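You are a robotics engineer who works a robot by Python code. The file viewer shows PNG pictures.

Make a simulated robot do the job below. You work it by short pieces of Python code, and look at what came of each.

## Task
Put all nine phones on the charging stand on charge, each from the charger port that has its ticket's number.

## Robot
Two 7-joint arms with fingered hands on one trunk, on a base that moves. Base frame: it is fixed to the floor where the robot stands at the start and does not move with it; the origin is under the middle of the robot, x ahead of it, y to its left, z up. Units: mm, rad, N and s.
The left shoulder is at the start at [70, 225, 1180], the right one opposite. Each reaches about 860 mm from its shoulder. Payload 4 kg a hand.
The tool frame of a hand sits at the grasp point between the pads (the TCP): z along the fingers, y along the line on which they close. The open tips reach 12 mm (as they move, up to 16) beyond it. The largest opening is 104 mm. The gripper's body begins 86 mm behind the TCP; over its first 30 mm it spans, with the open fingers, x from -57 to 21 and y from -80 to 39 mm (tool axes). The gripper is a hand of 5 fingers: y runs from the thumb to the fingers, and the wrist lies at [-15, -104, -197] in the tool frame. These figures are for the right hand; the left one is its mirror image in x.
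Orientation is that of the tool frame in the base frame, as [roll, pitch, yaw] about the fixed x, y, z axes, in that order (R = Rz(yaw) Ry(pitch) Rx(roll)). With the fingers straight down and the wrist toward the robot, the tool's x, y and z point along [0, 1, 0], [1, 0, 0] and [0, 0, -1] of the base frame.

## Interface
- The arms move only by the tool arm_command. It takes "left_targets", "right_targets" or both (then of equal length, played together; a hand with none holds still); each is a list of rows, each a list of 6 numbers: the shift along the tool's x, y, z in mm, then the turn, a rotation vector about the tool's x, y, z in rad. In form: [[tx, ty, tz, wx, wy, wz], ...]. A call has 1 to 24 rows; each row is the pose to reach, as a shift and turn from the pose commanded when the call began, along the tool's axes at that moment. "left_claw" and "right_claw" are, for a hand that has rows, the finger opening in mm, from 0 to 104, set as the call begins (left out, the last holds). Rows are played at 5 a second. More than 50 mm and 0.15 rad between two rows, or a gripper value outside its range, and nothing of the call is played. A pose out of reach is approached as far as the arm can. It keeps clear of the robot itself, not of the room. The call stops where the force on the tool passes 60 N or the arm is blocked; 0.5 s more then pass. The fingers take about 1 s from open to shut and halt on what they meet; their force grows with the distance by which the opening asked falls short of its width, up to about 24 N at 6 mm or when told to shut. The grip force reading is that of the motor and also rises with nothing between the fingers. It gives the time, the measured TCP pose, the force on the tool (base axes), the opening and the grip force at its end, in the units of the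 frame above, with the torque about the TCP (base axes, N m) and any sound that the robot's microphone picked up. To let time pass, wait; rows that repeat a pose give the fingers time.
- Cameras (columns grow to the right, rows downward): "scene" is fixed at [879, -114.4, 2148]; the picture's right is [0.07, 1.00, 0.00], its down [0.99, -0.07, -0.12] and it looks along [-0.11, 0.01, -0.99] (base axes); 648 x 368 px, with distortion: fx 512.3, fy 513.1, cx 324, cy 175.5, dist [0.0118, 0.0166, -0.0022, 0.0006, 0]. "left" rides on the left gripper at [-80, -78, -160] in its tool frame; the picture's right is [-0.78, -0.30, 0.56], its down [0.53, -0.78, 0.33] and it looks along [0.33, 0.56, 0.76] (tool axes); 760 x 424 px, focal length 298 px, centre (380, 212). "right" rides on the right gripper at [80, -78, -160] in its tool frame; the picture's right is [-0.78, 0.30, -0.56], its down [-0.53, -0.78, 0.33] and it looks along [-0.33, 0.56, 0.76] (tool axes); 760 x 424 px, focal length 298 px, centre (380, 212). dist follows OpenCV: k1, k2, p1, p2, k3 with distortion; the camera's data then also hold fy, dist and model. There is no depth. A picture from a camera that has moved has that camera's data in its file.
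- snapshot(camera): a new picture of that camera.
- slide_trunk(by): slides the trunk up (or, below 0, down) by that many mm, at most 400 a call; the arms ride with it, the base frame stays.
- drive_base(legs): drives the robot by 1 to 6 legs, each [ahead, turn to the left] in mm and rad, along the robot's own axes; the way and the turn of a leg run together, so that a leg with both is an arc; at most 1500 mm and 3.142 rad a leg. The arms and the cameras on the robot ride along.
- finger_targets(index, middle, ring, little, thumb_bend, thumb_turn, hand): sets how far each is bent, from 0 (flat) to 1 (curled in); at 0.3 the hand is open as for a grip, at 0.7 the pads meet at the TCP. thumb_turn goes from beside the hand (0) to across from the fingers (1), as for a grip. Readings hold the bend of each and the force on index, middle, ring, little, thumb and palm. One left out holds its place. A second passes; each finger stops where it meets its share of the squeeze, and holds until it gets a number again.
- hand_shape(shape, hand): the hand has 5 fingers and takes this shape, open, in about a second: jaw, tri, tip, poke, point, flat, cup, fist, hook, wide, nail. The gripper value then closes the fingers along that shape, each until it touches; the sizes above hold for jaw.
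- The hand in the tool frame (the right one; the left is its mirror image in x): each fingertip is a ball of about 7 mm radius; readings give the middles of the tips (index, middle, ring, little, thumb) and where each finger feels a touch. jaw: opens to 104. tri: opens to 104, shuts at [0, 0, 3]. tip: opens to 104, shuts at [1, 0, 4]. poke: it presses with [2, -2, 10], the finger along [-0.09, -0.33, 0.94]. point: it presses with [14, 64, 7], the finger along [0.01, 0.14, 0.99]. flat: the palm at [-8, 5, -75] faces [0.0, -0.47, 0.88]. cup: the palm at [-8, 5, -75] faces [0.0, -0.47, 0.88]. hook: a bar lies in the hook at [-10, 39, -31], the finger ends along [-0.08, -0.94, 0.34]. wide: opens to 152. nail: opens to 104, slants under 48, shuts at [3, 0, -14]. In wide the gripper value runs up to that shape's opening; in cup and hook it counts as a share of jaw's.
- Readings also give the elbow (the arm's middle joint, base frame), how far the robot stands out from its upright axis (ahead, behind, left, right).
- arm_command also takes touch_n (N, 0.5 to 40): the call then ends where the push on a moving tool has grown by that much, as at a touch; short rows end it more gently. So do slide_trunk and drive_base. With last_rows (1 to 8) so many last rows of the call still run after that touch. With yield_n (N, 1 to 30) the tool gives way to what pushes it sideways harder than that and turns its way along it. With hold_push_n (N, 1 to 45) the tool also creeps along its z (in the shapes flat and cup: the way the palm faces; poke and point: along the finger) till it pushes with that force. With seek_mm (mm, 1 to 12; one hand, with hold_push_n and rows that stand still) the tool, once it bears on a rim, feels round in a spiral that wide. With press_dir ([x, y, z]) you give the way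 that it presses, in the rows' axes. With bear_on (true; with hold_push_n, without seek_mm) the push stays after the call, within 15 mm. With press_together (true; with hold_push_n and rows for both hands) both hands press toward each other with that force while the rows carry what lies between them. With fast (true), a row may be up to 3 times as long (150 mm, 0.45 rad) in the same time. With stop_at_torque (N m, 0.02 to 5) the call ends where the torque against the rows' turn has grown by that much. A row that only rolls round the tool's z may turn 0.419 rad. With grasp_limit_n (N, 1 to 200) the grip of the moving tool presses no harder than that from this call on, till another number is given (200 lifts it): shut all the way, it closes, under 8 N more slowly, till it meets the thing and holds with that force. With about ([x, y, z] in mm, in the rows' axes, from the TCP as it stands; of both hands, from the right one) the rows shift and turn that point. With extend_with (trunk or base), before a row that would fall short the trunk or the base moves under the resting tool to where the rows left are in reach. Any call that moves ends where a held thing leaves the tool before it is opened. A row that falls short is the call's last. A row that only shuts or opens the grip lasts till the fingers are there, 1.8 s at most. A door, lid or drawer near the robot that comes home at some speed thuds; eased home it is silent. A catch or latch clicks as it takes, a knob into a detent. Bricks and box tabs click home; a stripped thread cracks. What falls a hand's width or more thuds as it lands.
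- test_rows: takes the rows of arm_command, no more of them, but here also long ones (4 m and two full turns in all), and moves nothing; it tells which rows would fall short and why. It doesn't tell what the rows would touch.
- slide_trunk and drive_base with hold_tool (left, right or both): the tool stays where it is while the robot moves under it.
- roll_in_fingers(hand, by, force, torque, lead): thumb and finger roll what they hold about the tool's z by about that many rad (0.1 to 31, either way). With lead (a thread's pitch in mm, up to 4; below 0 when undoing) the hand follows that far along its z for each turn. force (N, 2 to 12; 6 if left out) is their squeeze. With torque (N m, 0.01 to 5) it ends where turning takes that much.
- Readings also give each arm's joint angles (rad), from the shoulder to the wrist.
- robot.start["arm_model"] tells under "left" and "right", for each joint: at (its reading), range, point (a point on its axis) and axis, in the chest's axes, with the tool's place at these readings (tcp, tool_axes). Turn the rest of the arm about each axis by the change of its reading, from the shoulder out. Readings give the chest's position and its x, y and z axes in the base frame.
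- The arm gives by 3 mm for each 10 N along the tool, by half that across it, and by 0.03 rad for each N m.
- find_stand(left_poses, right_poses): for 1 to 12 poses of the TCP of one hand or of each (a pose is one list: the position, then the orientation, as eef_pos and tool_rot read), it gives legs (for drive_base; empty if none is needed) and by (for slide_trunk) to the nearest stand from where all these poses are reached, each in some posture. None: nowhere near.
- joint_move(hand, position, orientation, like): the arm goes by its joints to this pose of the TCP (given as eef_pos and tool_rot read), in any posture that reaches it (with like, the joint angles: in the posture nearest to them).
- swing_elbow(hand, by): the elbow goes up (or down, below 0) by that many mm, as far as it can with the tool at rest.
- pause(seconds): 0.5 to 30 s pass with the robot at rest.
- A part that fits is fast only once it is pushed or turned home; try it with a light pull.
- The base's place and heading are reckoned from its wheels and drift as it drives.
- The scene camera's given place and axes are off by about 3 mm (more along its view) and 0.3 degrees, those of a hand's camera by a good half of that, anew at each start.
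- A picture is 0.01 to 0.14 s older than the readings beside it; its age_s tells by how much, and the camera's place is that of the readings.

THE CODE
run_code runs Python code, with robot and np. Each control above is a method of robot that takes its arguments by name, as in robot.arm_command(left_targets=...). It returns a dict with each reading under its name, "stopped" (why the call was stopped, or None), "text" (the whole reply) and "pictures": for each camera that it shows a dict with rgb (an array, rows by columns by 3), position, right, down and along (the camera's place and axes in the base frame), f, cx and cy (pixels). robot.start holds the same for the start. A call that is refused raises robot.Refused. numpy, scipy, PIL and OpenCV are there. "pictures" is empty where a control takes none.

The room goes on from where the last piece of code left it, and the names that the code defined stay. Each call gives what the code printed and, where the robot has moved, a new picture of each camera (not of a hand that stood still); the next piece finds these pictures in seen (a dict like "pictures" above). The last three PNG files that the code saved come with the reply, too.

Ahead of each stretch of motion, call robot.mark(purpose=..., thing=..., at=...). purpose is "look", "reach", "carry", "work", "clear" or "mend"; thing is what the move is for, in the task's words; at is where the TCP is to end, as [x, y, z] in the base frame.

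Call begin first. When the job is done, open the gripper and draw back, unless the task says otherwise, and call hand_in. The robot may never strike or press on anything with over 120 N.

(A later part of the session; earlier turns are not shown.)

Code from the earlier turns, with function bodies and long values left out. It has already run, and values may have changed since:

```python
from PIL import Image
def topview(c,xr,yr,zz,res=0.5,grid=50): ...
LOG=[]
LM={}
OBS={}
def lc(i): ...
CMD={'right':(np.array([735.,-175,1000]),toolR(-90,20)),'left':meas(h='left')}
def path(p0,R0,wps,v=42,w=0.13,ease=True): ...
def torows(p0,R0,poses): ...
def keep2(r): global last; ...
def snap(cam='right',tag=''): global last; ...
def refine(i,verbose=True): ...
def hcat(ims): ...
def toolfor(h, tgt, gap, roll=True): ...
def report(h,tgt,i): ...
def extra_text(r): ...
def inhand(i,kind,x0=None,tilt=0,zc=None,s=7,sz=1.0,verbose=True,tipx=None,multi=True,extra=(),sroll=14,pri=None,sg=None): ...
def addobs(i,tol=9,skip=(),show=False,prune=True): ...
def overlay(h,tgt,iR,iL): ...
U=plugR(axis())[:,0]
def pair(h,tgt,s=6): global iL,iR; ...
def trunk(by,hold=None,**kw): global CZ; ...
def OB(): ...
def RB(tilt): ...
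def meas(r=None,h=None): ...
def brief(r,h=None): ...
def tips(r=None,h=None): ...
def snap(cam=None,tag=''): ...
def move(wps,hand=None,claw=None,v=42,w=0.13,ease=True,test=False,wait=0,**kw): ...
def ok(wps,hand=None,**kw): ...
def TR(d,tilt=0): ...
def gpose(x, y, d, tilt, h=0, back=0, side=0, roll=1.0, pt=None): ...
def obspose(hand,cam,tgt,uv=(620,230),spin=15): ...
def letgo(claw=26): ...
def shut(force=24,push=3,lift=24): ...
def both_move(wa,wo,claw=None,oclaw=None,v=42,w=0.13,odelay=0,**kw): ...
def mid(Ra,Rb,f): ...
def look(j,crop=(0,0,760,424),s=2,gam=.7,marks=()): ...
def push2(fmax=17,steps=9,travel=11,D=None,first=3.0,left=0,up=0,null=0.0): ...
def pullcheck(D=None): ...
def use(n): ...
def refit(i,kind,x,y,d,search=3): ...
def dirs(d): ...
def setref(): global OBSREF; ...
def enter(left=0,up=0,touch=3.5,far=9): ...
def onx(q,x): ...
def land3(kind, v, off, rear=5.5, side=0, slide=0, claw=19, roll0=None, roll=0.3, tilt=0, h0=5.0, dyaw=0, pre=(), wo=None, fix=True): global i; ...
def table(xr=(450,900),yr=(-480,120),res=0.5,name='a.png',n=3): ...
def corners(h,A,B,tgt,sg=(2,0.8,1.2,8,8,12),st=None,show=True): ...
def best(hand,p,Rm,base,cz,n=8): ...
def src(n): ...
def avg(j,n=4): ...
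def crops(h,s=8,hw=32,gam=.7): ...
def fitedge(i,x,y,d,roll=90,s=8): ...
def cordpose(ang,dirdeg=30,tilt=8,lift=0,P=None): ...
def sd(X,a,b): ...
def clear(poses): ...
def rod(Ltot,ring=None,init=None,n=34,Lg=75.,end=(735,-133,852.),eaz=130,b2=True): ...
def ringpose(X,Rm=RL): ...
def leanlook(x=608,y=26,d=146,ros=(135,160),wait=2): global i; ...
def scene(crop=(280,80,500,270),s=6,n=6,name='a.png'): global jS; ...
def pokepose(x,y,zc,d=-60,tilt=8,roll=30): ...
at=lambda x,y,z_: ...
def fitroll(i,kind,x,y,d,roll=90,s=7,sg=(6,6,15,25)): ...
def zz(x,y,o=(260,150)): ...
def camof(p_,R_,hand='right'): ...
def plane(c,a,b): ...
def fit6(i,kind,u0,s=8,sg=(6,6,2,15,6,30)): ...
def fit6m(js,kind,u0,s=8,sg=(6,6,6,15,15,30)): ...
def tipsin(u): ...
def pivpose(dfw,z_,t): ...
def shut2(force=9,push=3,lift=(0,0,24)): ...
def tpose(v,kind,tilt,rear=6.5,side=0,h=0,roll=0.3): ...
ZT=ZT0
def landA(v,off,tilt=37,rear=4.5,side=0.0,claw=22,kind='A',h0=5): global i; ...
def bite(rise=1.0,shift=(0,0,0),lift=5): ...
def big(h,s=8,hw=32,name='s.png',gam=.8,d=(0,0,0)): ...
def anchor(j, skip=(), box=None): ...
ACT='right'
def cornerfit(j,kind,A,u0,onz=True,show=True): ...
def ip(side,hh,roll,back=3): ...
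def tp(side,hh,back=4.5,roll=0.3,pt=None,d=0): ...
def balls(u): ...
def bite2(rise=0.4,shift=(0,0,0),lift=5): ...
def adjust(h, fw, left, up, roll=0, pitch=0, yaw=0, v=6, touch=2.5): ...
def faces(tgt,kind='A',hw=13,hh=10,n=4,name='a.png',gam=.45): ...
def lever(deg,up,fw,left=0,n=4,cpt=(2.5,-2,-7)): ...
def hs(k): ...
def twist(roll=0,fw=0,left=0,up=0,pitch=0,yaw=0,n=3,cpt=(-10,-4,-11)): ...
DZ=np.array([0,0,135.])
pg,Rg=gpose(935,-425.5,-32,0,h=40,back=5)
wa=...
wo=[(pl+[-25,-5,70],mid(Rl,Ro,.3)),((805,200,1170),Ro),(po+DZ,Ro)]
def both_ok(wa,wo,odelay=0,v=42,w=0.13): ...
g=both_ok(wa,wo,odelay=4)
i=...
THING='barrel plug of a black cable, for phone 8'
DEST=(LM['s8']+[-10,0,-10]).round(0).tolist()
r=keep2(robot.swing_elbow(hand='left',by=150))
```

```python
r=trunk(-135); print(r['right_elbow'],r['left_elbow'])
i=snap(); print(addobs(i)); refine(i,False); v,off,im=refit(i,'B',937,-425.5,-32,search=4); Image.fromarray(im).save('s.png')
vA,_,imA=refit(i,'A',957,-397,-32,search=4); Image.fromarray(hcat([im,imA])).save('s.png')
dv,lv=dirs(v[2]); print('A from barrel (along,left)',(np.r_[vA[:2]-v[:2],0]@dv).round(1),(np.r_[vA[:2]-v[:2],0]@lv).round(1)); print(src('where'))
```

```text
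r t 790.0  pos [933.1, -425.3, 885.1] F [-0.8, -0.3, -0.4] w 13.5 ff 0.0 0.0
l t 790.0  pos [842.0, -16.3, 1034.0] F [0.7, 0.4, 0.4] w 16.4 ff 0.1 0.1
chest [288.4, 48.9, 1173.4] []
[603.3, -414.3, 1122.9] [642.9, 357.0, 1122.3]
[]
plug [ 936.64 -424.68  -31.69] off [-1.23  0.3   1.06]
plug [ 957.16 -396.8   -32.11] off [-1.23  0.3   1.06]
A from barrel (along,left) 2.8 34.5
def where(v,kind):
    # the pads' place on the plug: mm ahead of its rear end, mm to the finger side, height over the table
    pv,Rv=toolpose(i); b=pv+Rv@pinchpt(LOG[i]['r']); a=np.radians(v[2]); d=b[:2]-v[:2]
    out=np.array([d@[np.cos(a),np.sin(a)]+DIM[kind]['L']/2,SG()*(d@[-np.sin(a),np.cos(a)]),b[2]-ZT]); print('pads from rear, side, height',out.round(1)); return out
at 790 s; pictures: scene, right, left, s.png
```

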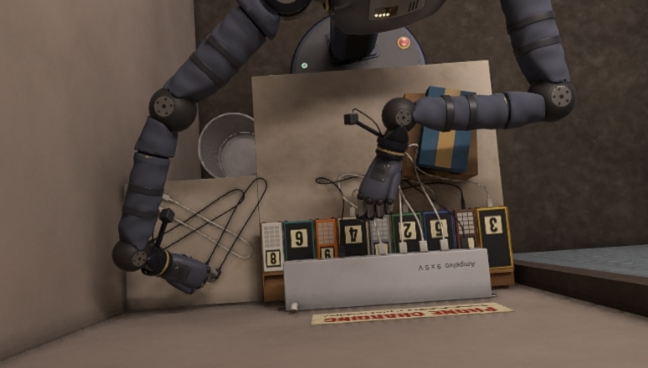

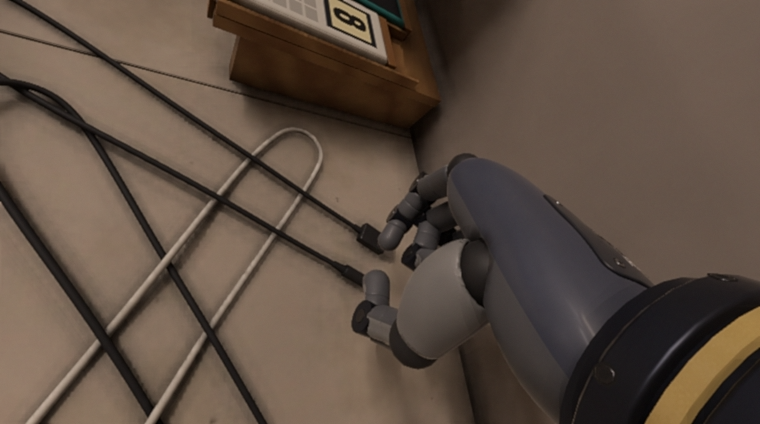

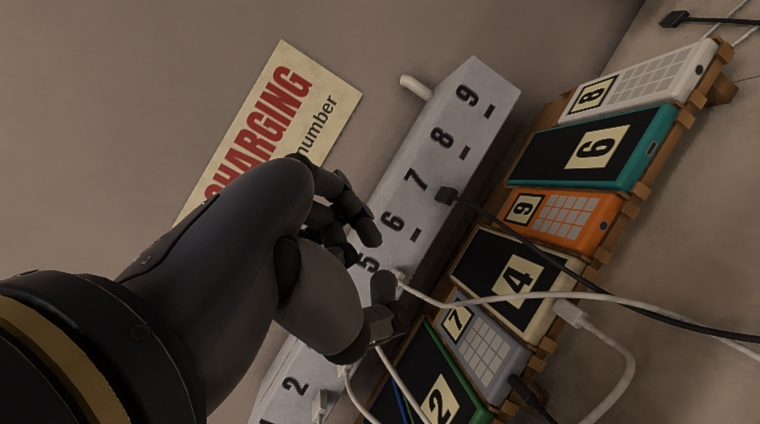

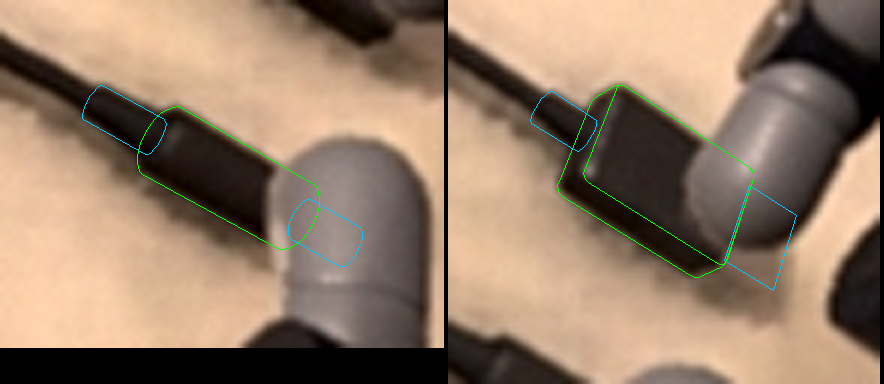

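```python
po,Ro=obspose('left',(662,-165,1092),LM['s8']+[-14,0,0]); pl,Rl=CMD['left']
wo=[((pl+po)/2+[0,0,14],mid(Rl,Ro,.5)),(po,Ro)]
pt,Rt=gpose(v[0],v[1],v[2]-9,0,h=-5,back=5.5,side=-18)
print(ok(wo,'left'),ok([(pt,Rt)]))
res=land3('B',v,off,rear=5.5,side=-3,slide=-14.5,claw=14,roll0=6,h0=4.5,dyaw=-9,wo=wo); print(last['left_elbow'],last['right_elbow'])
```

```text
True True
r t 791.6  pos [933.4, -426.9, 871.5] F [0.1, -0.2, -0.5] w 13.5 ff 0.0 0.0
l t 791.6  pos [847.3, -147.7, 1033.7] F [0.3, 0.3, -0.4] w 16.4 ff 0.1 0.0
plug [ 937.01 -424.36  -31.78] off [-1.13 -0.52  1.23]
r t 793.1  pos [934.9, -426.1, 847.3] F [0.0, 0.2, -0.5] w 13.5 ff 0.0 0.0
plug [ 937.02 -425.22  -32.62] off [-0.55 -0.72  0.14]
pads from rear, side, height [ 6.2 -2.  12.2]
r t 795.0 stopped in row 6 touch pos [928.8, -437.7, 842.7] F [-0.6, -0.2, 1.4] w 13.6 ff 0.5 0.0
tips [  2.2  14.  -13.1] [  3. -15. -15.]
touch [(0, [7.8, 10.9, -5.7], [930, -424, 848])]
plug [ 930.83 -435.36  -38.75] off [-0.5  -0.77  1.26]
pads from rear, side, height [ 6.4 -4.   8.3]
hand dir -41.4
[649.9, 239.3, 1124.0] [583.6, -425.1, 1108.3]
at 795 s; pictures: scene, right, left, s.png
```

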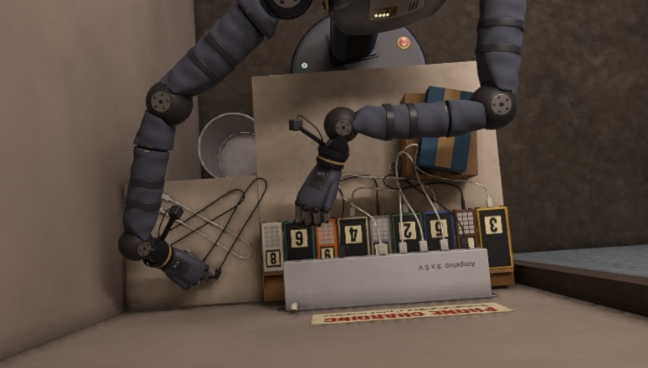

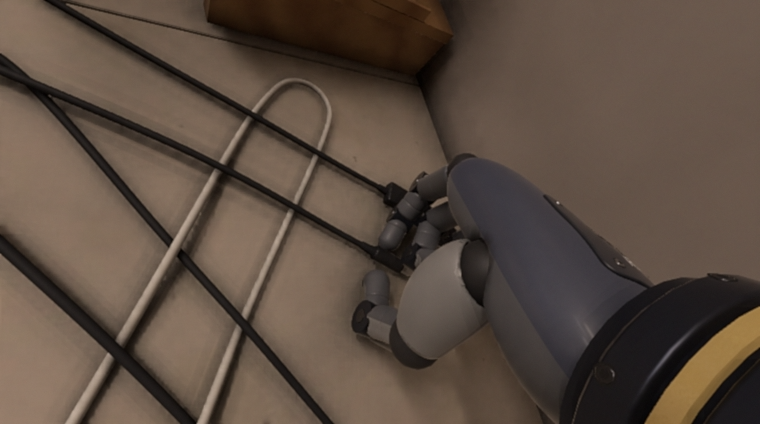

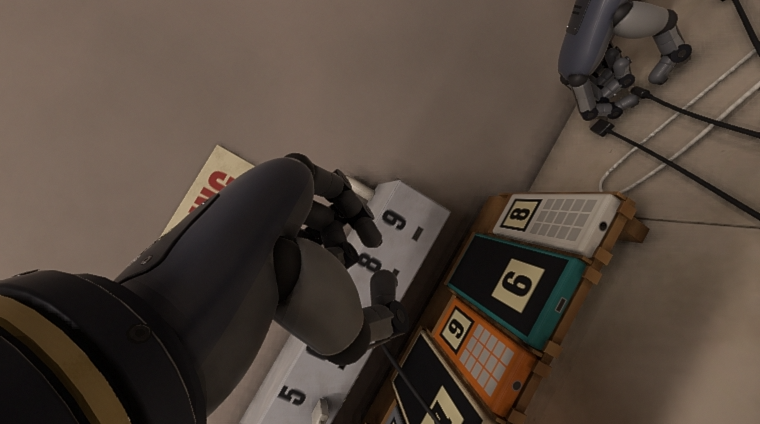

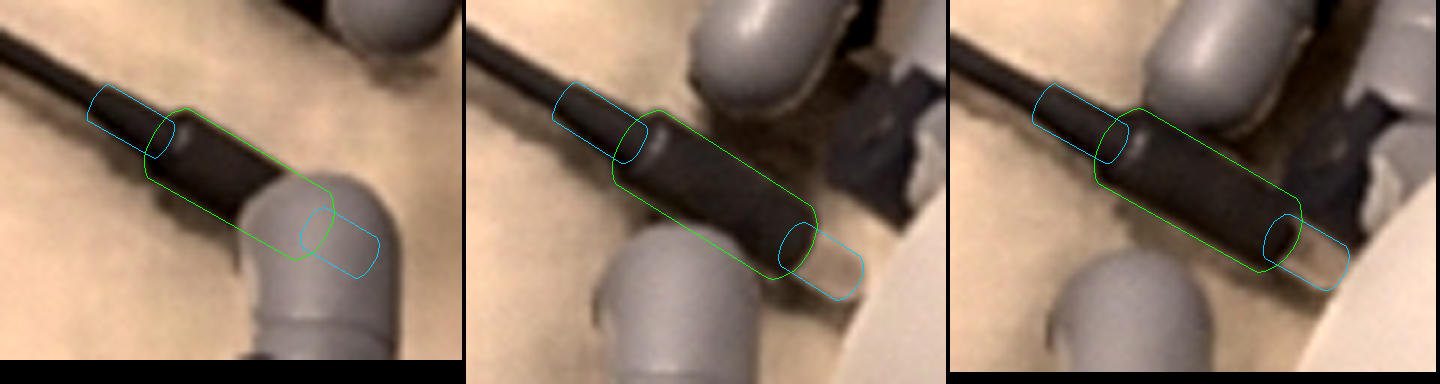

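```python
j=setref(); print([k[1] for k in OBS if k[0]==j])
ic=shut(22); h=inhand(ic,'B',zc=4.0); Image.fromarray(h['im']).save('o.png')
tgt=LM['s8'].copy(); iR=iL=j; faces(tgt,'B',name='f.png')
```

```text
pic 1159 ['p9', 's8', 't8', 's6', 't6', 's9', 't9'] shift [ 1.4  1.4 -1.1] rot [-2.4 -1.1 -2.8] rms 0.27
['p9', 's8', 't8', 's6', 't6', 's9', 't9']
r t 796.2  pos [927.9, -437.6, 841.9] F [-0.6, 0.2, 4.0] w 14.4 ff 2.8 1.5
r t 797.3  pos [927.2, -436.7, 842.5] F [0.4, 1.1, 2.3] w 8.1 ff 4.4 1.9
tips [  3.9   9.1 -14.7] [  3.2 -10.5 -16.1]
r t 798.2  pos [928.4, -438.6, 842.8] F [0.3, -0.3, 2.6] w 4.3 ff 20.7 18.3
tips [  3.1   8.2 -14.1] [  3.1  -8.9 -17.5]
r t 799.4  pos [926.6, -438.2, 865.2] F [-0.5, 0.8, 0.0] w 3.2 ff 18.0 18.8
tips [  3.8   6.7 -14. ] [  2.3  -8.6 -15.5]
touch [(0, [4.1, 2.8, -13.3], [925, -433, 879]), (4, [2.6, -3.8, -12.4], [922, -439, 878])]
inhand 1162 [ -1.57  -0.09 -11.77   3.2    3.52   0.  ] prior [  3.05  -0.55 -10.75] tip [-19.86   0.93 -12.9 ] cost 130
at 799 s; pictures: scene, right, s.png, o.png, f.png
```

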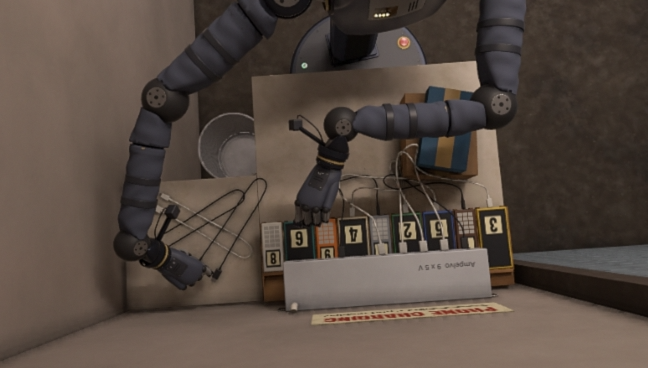

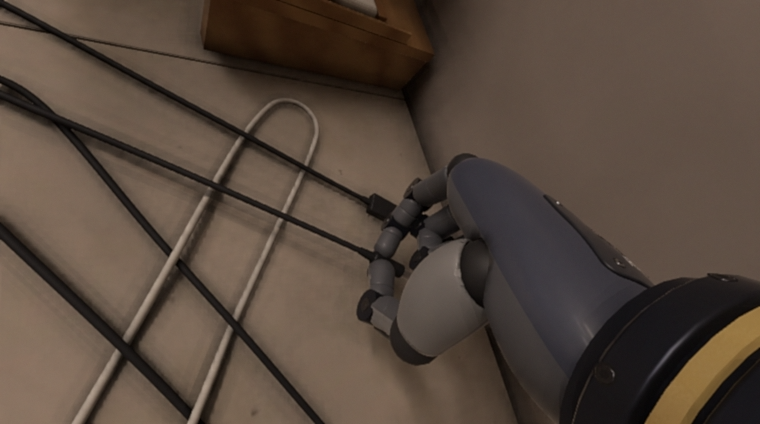

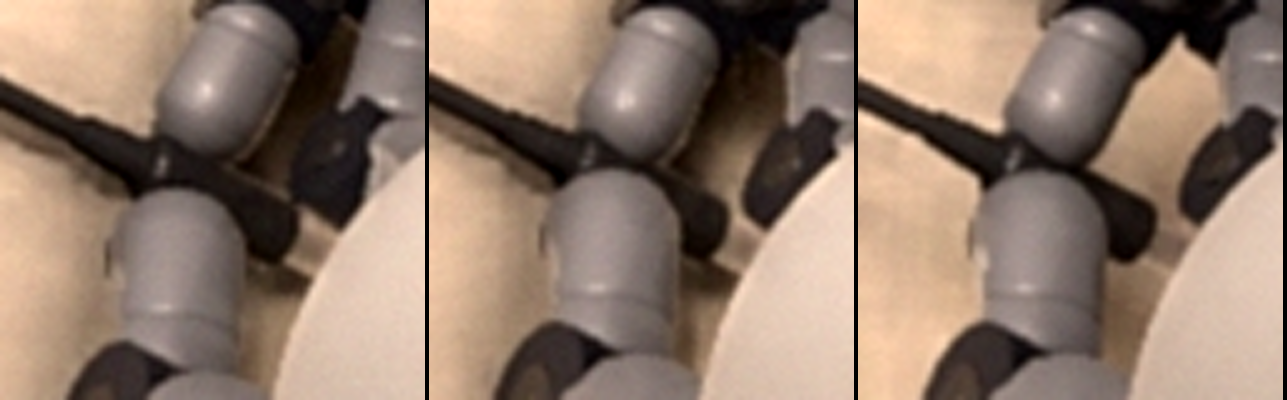

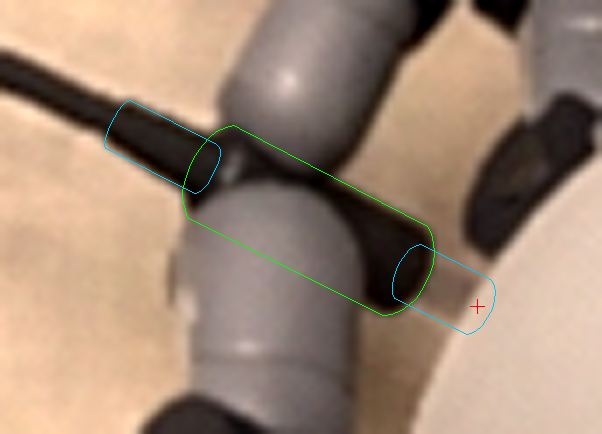

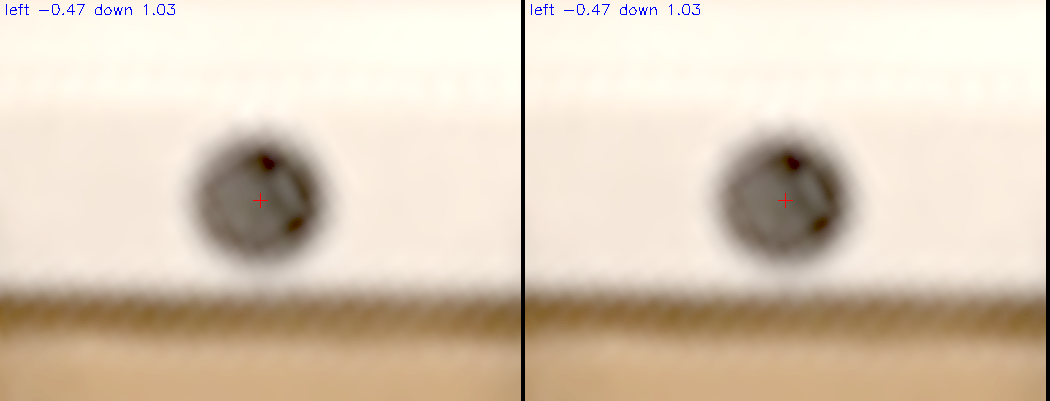

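```python
p1,R1=toolfor(h,tgt,13); p0,R0=CMD['right']; print(p1)
wa=[((905,-415,915),mid(R0,R1,.15)),((845,-355,950),mid(R0,R1,.5)),((802,-290,935),mid(R0,R1,.9)),(p1+[-7,-4,8],R1),(p1,R1)]
if ok(wa):
    r=move(wa,v=30); tips(); print(r['right_elbow'])
    iR=snap(); iL=snap(OB()); addobs(iR); refine(iR,False); anchor(iL); big(h,d=(3,0,0))
```

```text
[ 808.11 -247.5   895.05]
r t 802.0  pos [807.3, -246.2, 893.9] F [-0.4, -1.1, 0.6] w 2.8 ff 19.2 18.8
tips [  3.8   6.7 -14. ] [  2.3  -8.6 -15.5]
[539.9, -456.3, 1135.9]
at 802 s; pictures: scene, right, s.png
```

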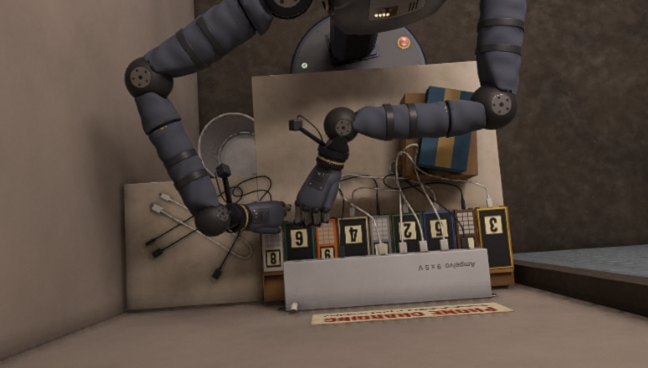

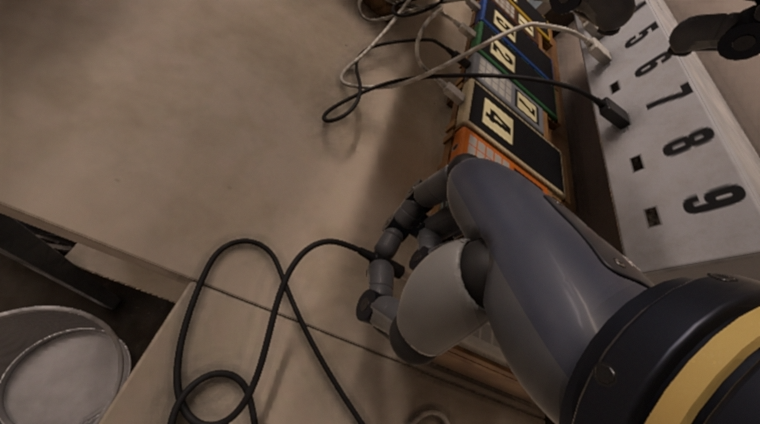

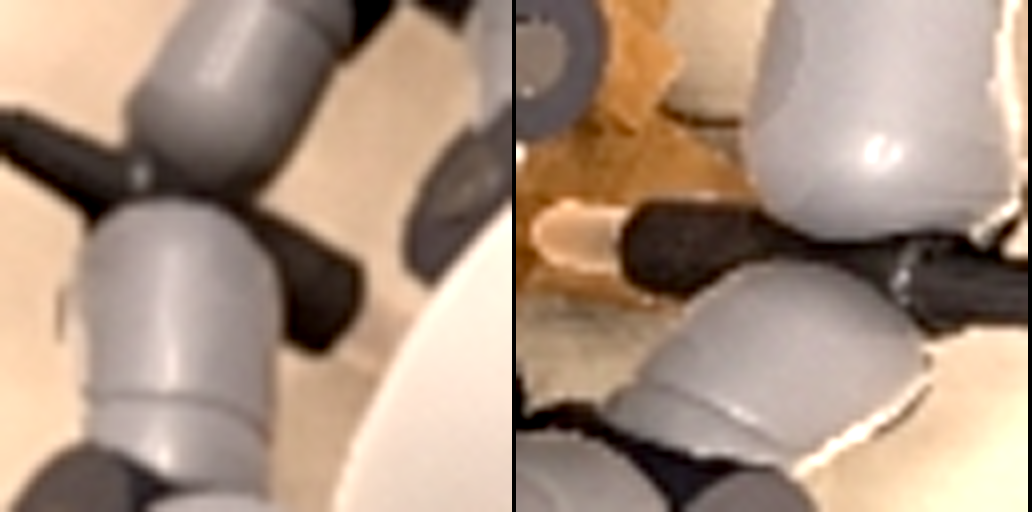

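```python
h=inhand(iR,'B',x0=h['v'],zc=4.0,multi=False); report(h,tgt,iR); print(LOG[iL].get('anch'),[k[1] for k in OBS if k[0]==iR])
Image.fromarray(overlay(h,tgt,iR,iL)).save('o.png'); faces(tgt,'B',name='f.png',hw=16,hh=22); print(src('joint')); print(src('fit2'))
```

```text
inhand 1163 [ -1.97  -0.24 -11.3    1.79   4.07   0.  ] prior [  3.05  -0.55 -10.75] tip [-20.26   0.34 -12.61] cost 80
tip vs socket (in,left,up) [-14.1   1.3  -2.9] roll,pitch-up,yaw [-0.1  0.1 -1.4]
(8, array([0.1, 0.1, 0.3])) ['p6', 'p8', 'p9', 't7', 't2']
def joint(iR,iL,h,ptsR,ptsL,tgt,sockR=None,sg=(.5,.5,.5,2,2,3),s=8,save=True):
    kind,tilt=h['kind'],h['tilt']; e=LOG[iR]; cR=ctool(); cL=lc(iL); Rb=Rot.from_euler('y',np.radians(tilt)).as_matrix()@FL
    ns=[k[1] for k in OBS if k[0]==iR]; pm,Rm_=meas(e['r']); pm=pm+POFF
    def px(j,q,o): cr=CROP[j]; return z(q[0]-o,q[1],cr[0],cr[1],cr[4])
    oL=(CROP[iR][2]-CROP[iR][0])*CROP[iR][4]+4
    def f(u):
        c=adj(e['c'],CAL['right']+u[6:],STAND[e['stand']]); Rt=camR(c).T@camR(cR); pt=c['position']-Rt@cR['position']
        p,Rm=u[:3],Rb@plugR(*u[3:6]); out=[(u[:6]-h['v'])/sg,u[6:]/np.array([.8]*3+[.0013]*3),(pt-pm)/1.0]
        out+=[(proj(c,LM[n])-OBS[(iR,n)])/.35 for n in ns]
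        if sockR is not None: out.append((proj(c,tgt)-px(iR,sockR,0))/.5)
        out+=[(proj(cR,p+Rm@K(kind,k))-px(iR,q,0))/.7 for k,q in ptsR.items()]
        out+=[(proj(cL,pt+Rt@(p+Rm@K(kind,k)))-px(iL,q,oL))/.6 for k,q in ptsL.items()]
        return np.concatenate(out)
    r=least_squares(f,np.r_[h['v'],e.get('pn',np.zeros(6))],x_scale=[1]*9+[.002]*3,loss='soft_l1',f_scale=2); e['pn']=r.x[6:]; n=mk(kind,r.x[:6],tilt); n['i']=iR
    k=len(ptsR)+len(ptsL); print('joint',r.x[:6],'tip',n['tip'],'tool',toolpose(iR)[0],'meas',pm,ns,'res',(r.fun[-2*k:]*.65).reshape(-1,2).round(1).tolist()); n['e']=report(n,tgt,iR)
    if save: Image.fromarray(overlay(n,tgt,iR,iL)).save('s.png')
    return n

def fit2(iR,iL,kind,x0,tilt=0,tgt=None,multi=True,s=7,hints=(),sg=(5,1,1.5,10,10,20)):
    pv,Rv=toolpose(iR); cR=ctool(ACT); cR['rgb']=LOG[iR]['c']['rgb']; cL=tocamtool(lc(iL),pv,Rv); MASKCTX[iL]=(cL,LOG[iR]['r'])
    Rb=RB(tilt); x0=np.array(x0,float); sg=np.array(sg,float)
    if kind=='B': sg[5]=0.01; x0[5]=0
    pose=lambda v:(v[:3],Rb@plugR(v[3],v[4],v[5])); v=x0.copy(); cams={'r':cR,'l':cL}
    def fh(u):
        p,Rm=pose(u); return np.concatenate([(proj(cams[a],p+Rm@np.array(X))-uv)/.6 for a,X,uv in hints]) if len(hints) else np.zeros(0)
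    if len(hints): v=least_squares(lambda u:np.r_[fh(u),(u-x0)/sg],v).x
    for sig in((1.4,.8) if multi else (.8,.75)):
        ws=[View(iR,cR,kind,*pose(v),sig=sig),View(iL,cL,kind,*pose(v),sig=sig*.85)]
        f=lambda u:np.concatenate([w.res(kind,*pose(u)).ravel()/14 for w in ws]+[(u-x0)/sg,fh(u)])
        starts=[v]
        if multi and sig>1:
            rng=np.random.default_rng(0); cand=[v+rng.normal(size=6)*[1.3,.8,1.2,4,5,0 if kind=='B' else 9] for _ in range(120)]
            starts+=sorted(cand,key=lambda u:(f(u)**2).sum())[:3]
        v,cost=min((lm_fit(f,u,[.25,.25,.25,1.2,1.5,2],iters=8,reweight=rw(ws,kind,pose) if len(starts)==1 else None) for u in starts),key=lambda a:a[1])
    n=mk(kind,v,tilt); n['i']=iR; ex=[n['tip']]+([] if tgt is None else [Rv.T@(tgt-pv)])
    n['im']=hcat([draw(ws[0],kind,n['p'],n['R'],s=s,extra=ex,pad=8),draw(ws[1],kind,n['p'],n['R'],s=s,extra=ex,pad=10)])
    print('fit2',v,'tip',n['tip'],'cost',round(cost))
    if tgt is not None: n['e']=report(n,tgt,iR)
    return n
at 802 s; pictures: o.png, f.png
```

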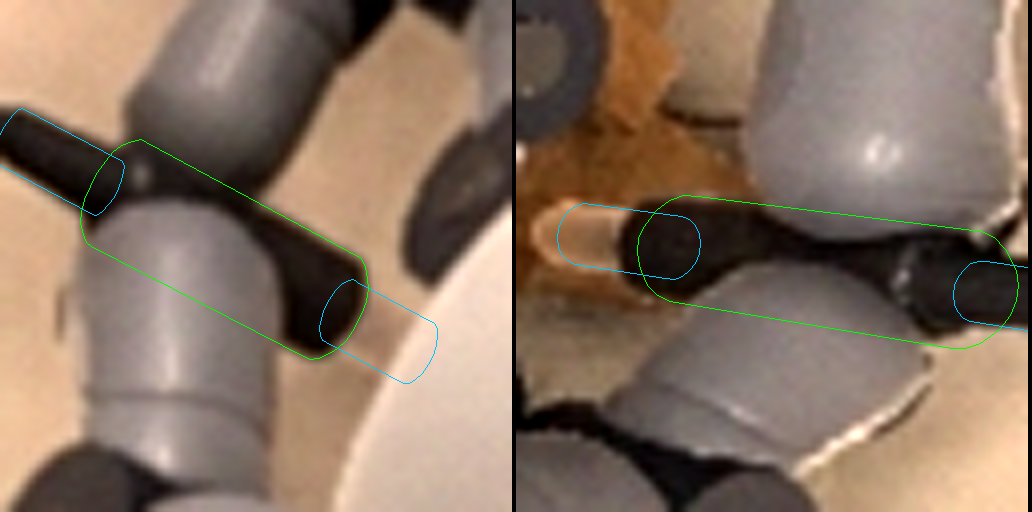

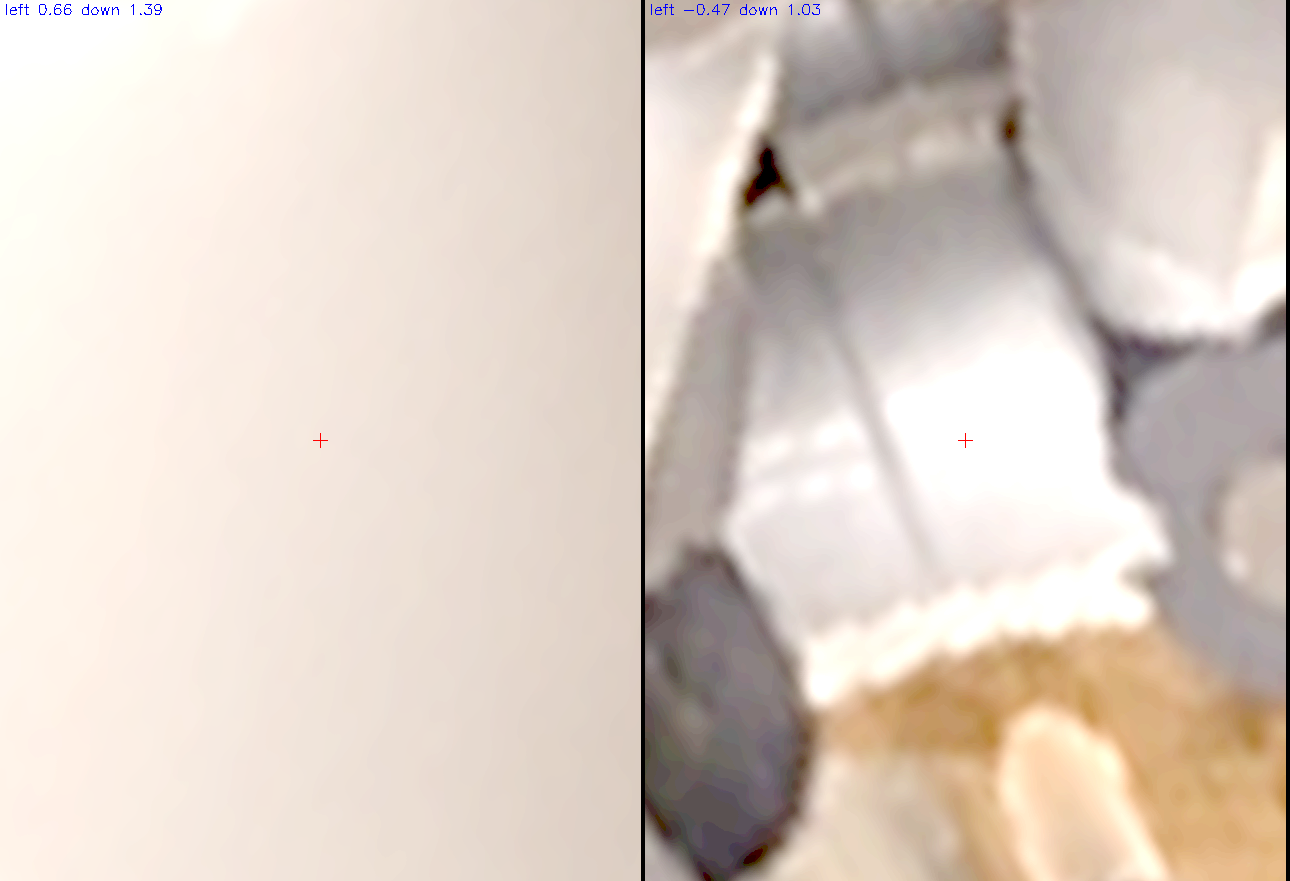

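```python
robot.mark(purpose='carry',thing=THING,at=DEST)
r=adjust(h,9.5,-0.9,1.3,yaw=1); pair(h,tgt); faces(tgt,'B',name='f.png')
```

```text
r t 803.1  pos [815.5, -247.0, 894.6] F [0.2, 0.0, -0.3] w 2.8 ff 19.1 18.8
tips [  3.8   6.7 -14. ] [  2.3  -8.6 -15.5]
tool [ 815.6  -246.93  895.21] cmd [ 817.59 -248.82  896.35]
tip vs socket (in,left,up) [-5.1  0.3 -0.2] roll,pitch-up,yaw [-0.1  0.4 -0.6]
at 803 s; pictures: scene, right, s.png, f.png
```

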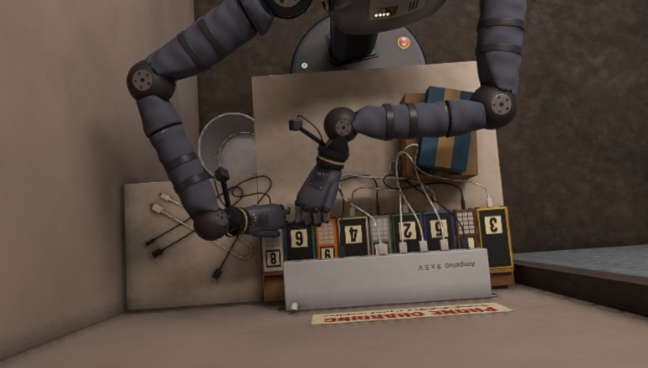

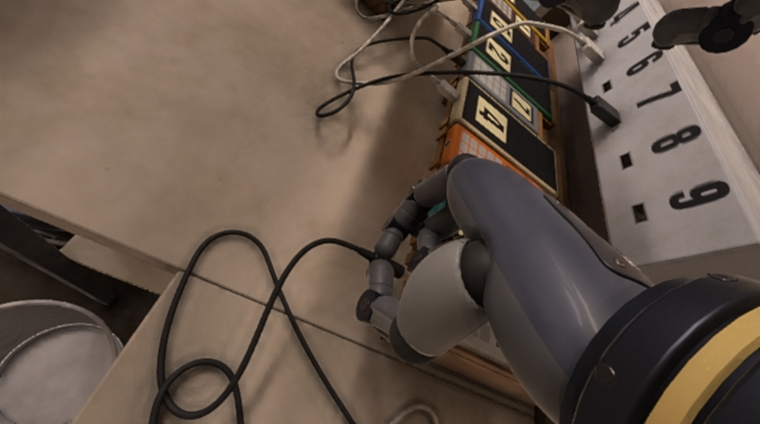

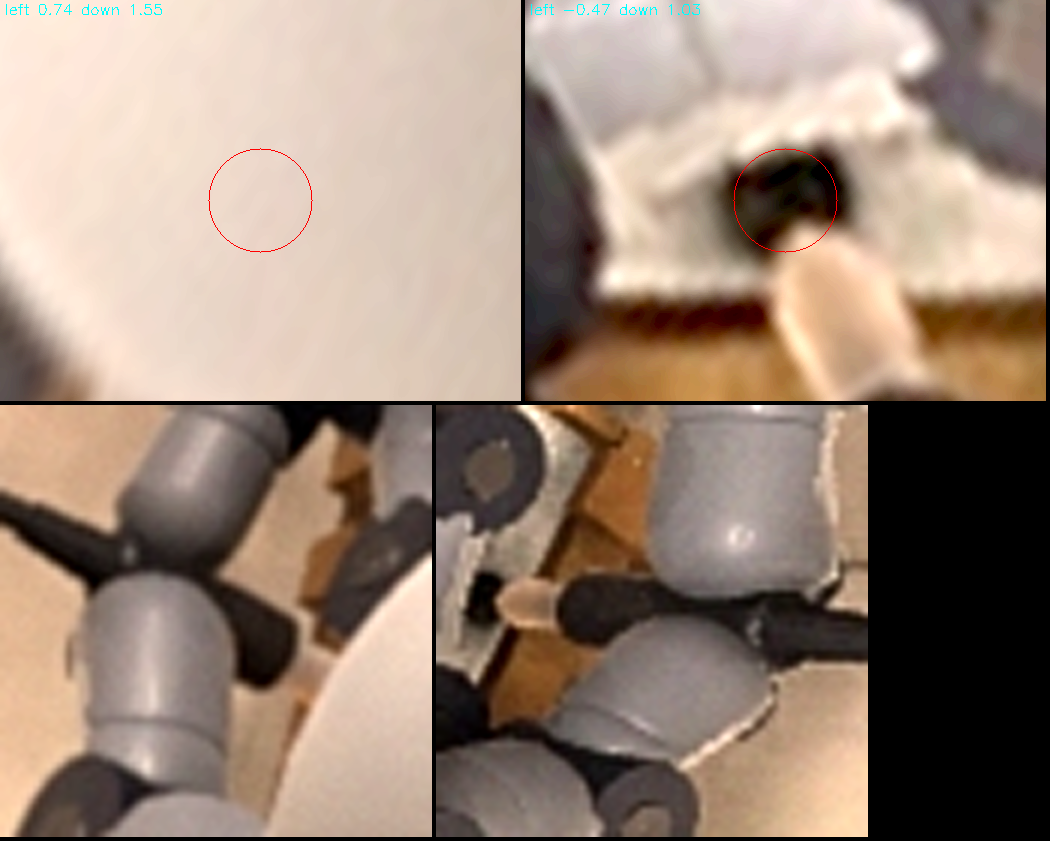

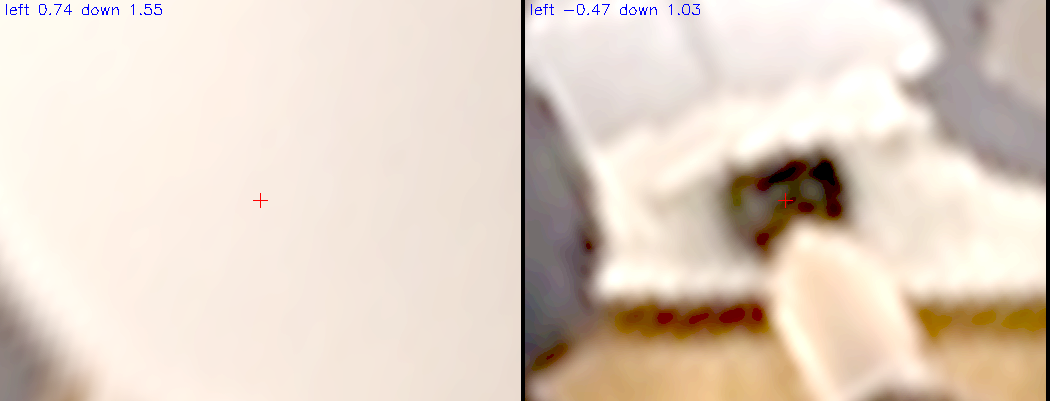

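```python
robot.mark(purpose='work',thing=THING,at=(meas()[0]+12*U).round(0).tolist())
r=enter(0,-0.3,touch=3.5,far=10); pair(h,tgt); faces(tgt,'B',name='f.png')
```

```text
r t 805.2 stopped in row 8 touch pos [824.0, -248.6, 895.0] F [-0.5, 0.9, 0.4] w 2.9 ff 18.9 19.2
tips [  5.1   7.2 -14. ] [  4.  -10.3 -15.7]
in 8.5
tool [ 822.99 -247.09  894.21] cmd [ 824.   -248.86  896.05]
tip vs socket (in,left,up) [ 2.2  0.2 -1.1] roll,pitch-up,yaw [-0.1  0.5 -0.6]
at 805 s; pictures: scene, right, s.png, f.png
```

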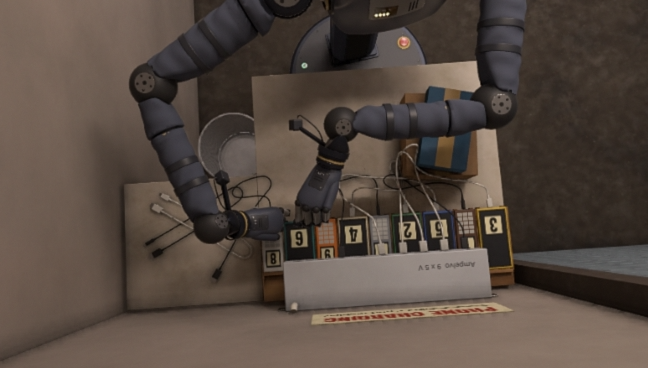

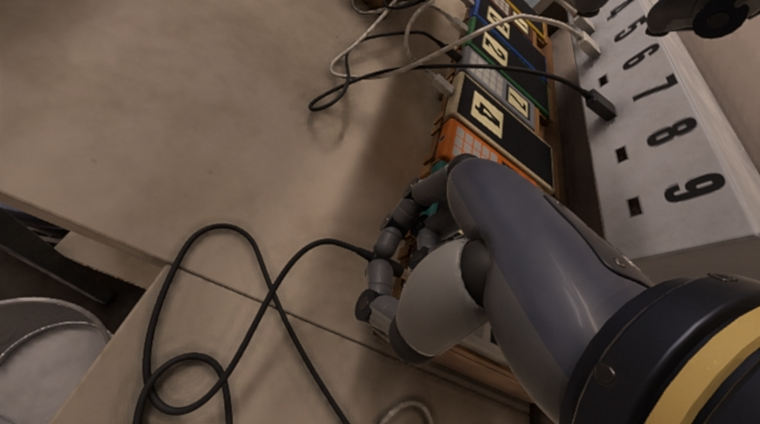

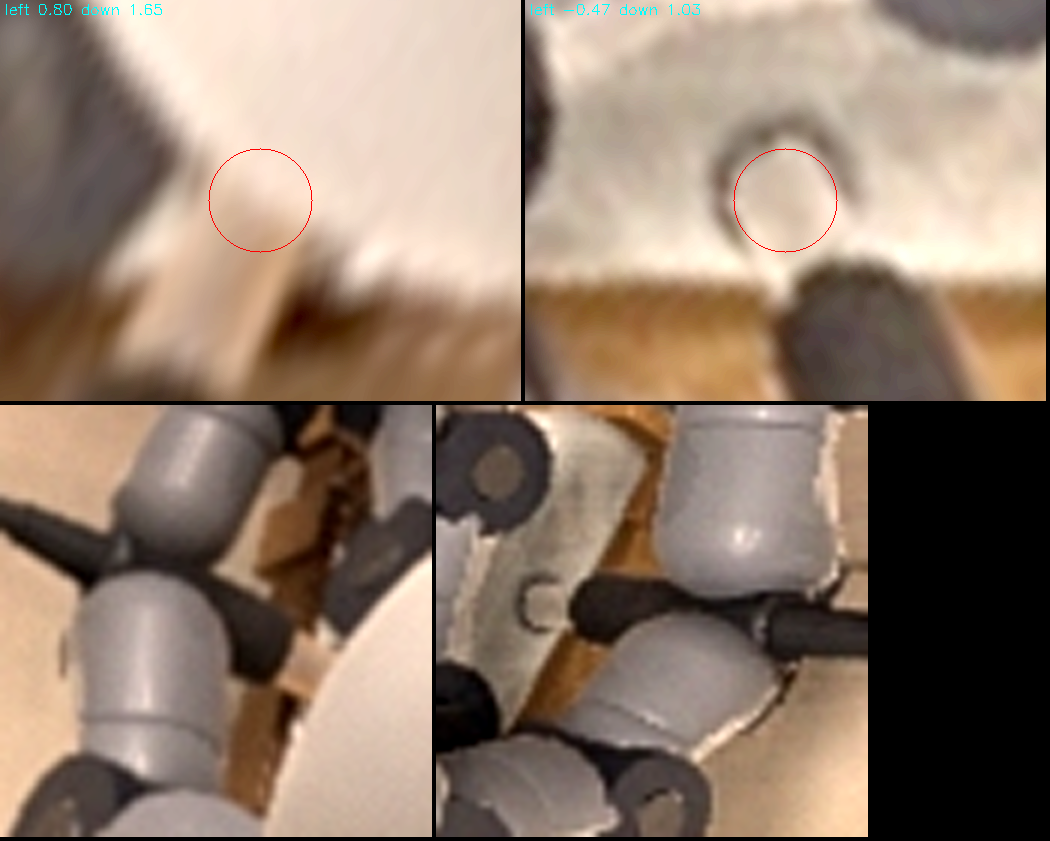

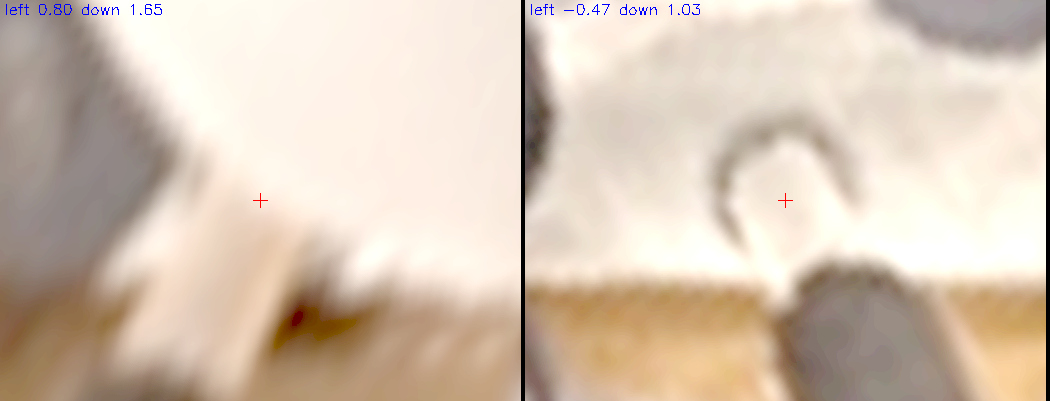

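```python
got=push2(fmax=14,steps=8,travel=10,null=0.3)
if got: r=pullcheck(); r=letgo(15); use('s8')
```

```text
r t 805.6  pos [824.2, -247.6, 893.8] F [-4.8, -0.4, 0.5] w 2.9 ff 18.8 19.4
r t 806.1  pos [824.8, -248.1, 895.1] F [-6.1, 0.7, 1.2] w 2.9 ff 18.9 19.6
r t 806.8  pos [826.5, -248.6, 893.5] F [-7.3, 0.7, 1.0] w 2.9 ff 19.8 19.6
r t 807.5  pos [830.3, -248.2, 893.8] F [-7.8, 2.7, -0.2] w 3.0 ff 22.5 19.5
['heard: snap'] in 6.3
travel 6.3
tips [  4.6   6.8 -13.8] [  5.6  -8.8 -16.1]
touch [(0, [2.9, 2.7, -12.6], [828, -245, 907]), (4, [4.5, -5.5, -13.9], [826, -253, 908])]
r t 808.3  pos [827.7, -247.2, 894.1] F [1.5, -0.3, -0.5] w 3.4 ff 22.5 20.1
pull 1.5 []
r t 809.6  pos [827.1, -248.6, 895.4] F [0.7, -0.9, -1.3] w 15.5 ff 0.0 0.1
at 810 s; pictures: scene, right, t.png
```

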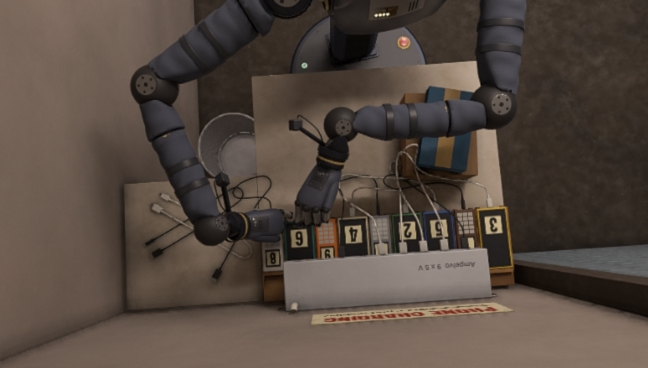

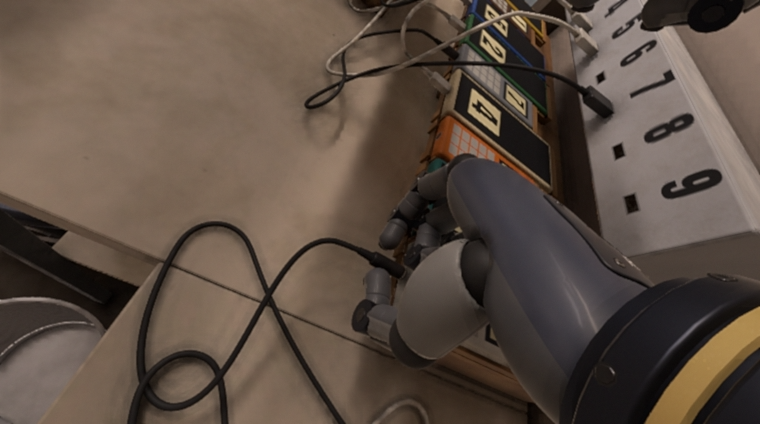

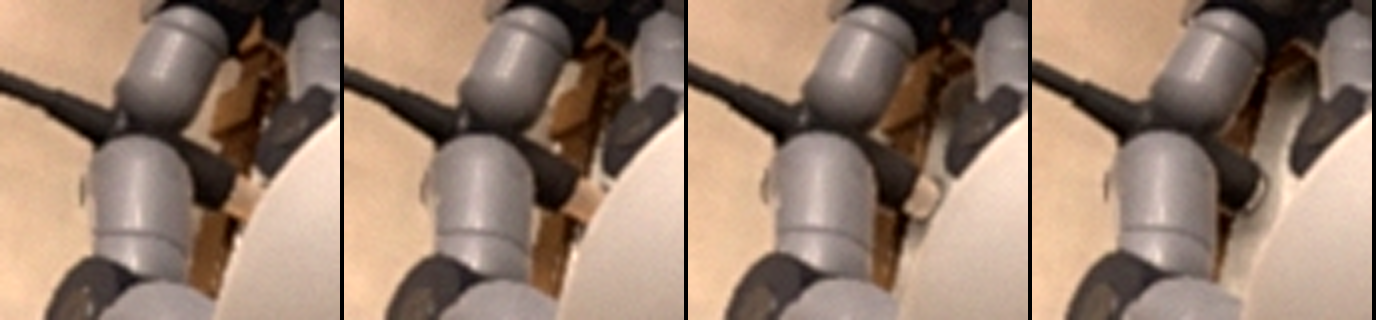

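```python
THING='second black cable, for phone 9'
p0,R0=CMD['right']; pg,Rg=gpose(795,-425,-63,0,h=75)
wa=[(p0+[-5,0,30],R0),((805,-290,960),TR(-15,0)),(pg+[0,35,20],TR(-50,0)),(pg,Rg)]
if ok(wa):
    robot.mark(purpose='reach',thing=THING,at=pg.round(0).tolist())
    r=move(wa); print(r['right_elbow']); i=snap(); print(addobs(i)); refine(i,False); avg(i,4)
    Image.fromarray(topview(lc(i),(690,960),(-610,-230),ZT+3,res=0.35)).save('a.png')
```

```text
r t 812.1  pos [796.9, -426.3, 918.5] F [0.0, 1.3, -0.5] w 15.5 ff 0.0 0.0
[410.0, -490.7, 1203.6]
['t8']
diff 3.21
at 812 s; pictures: scene, right, a.png
```

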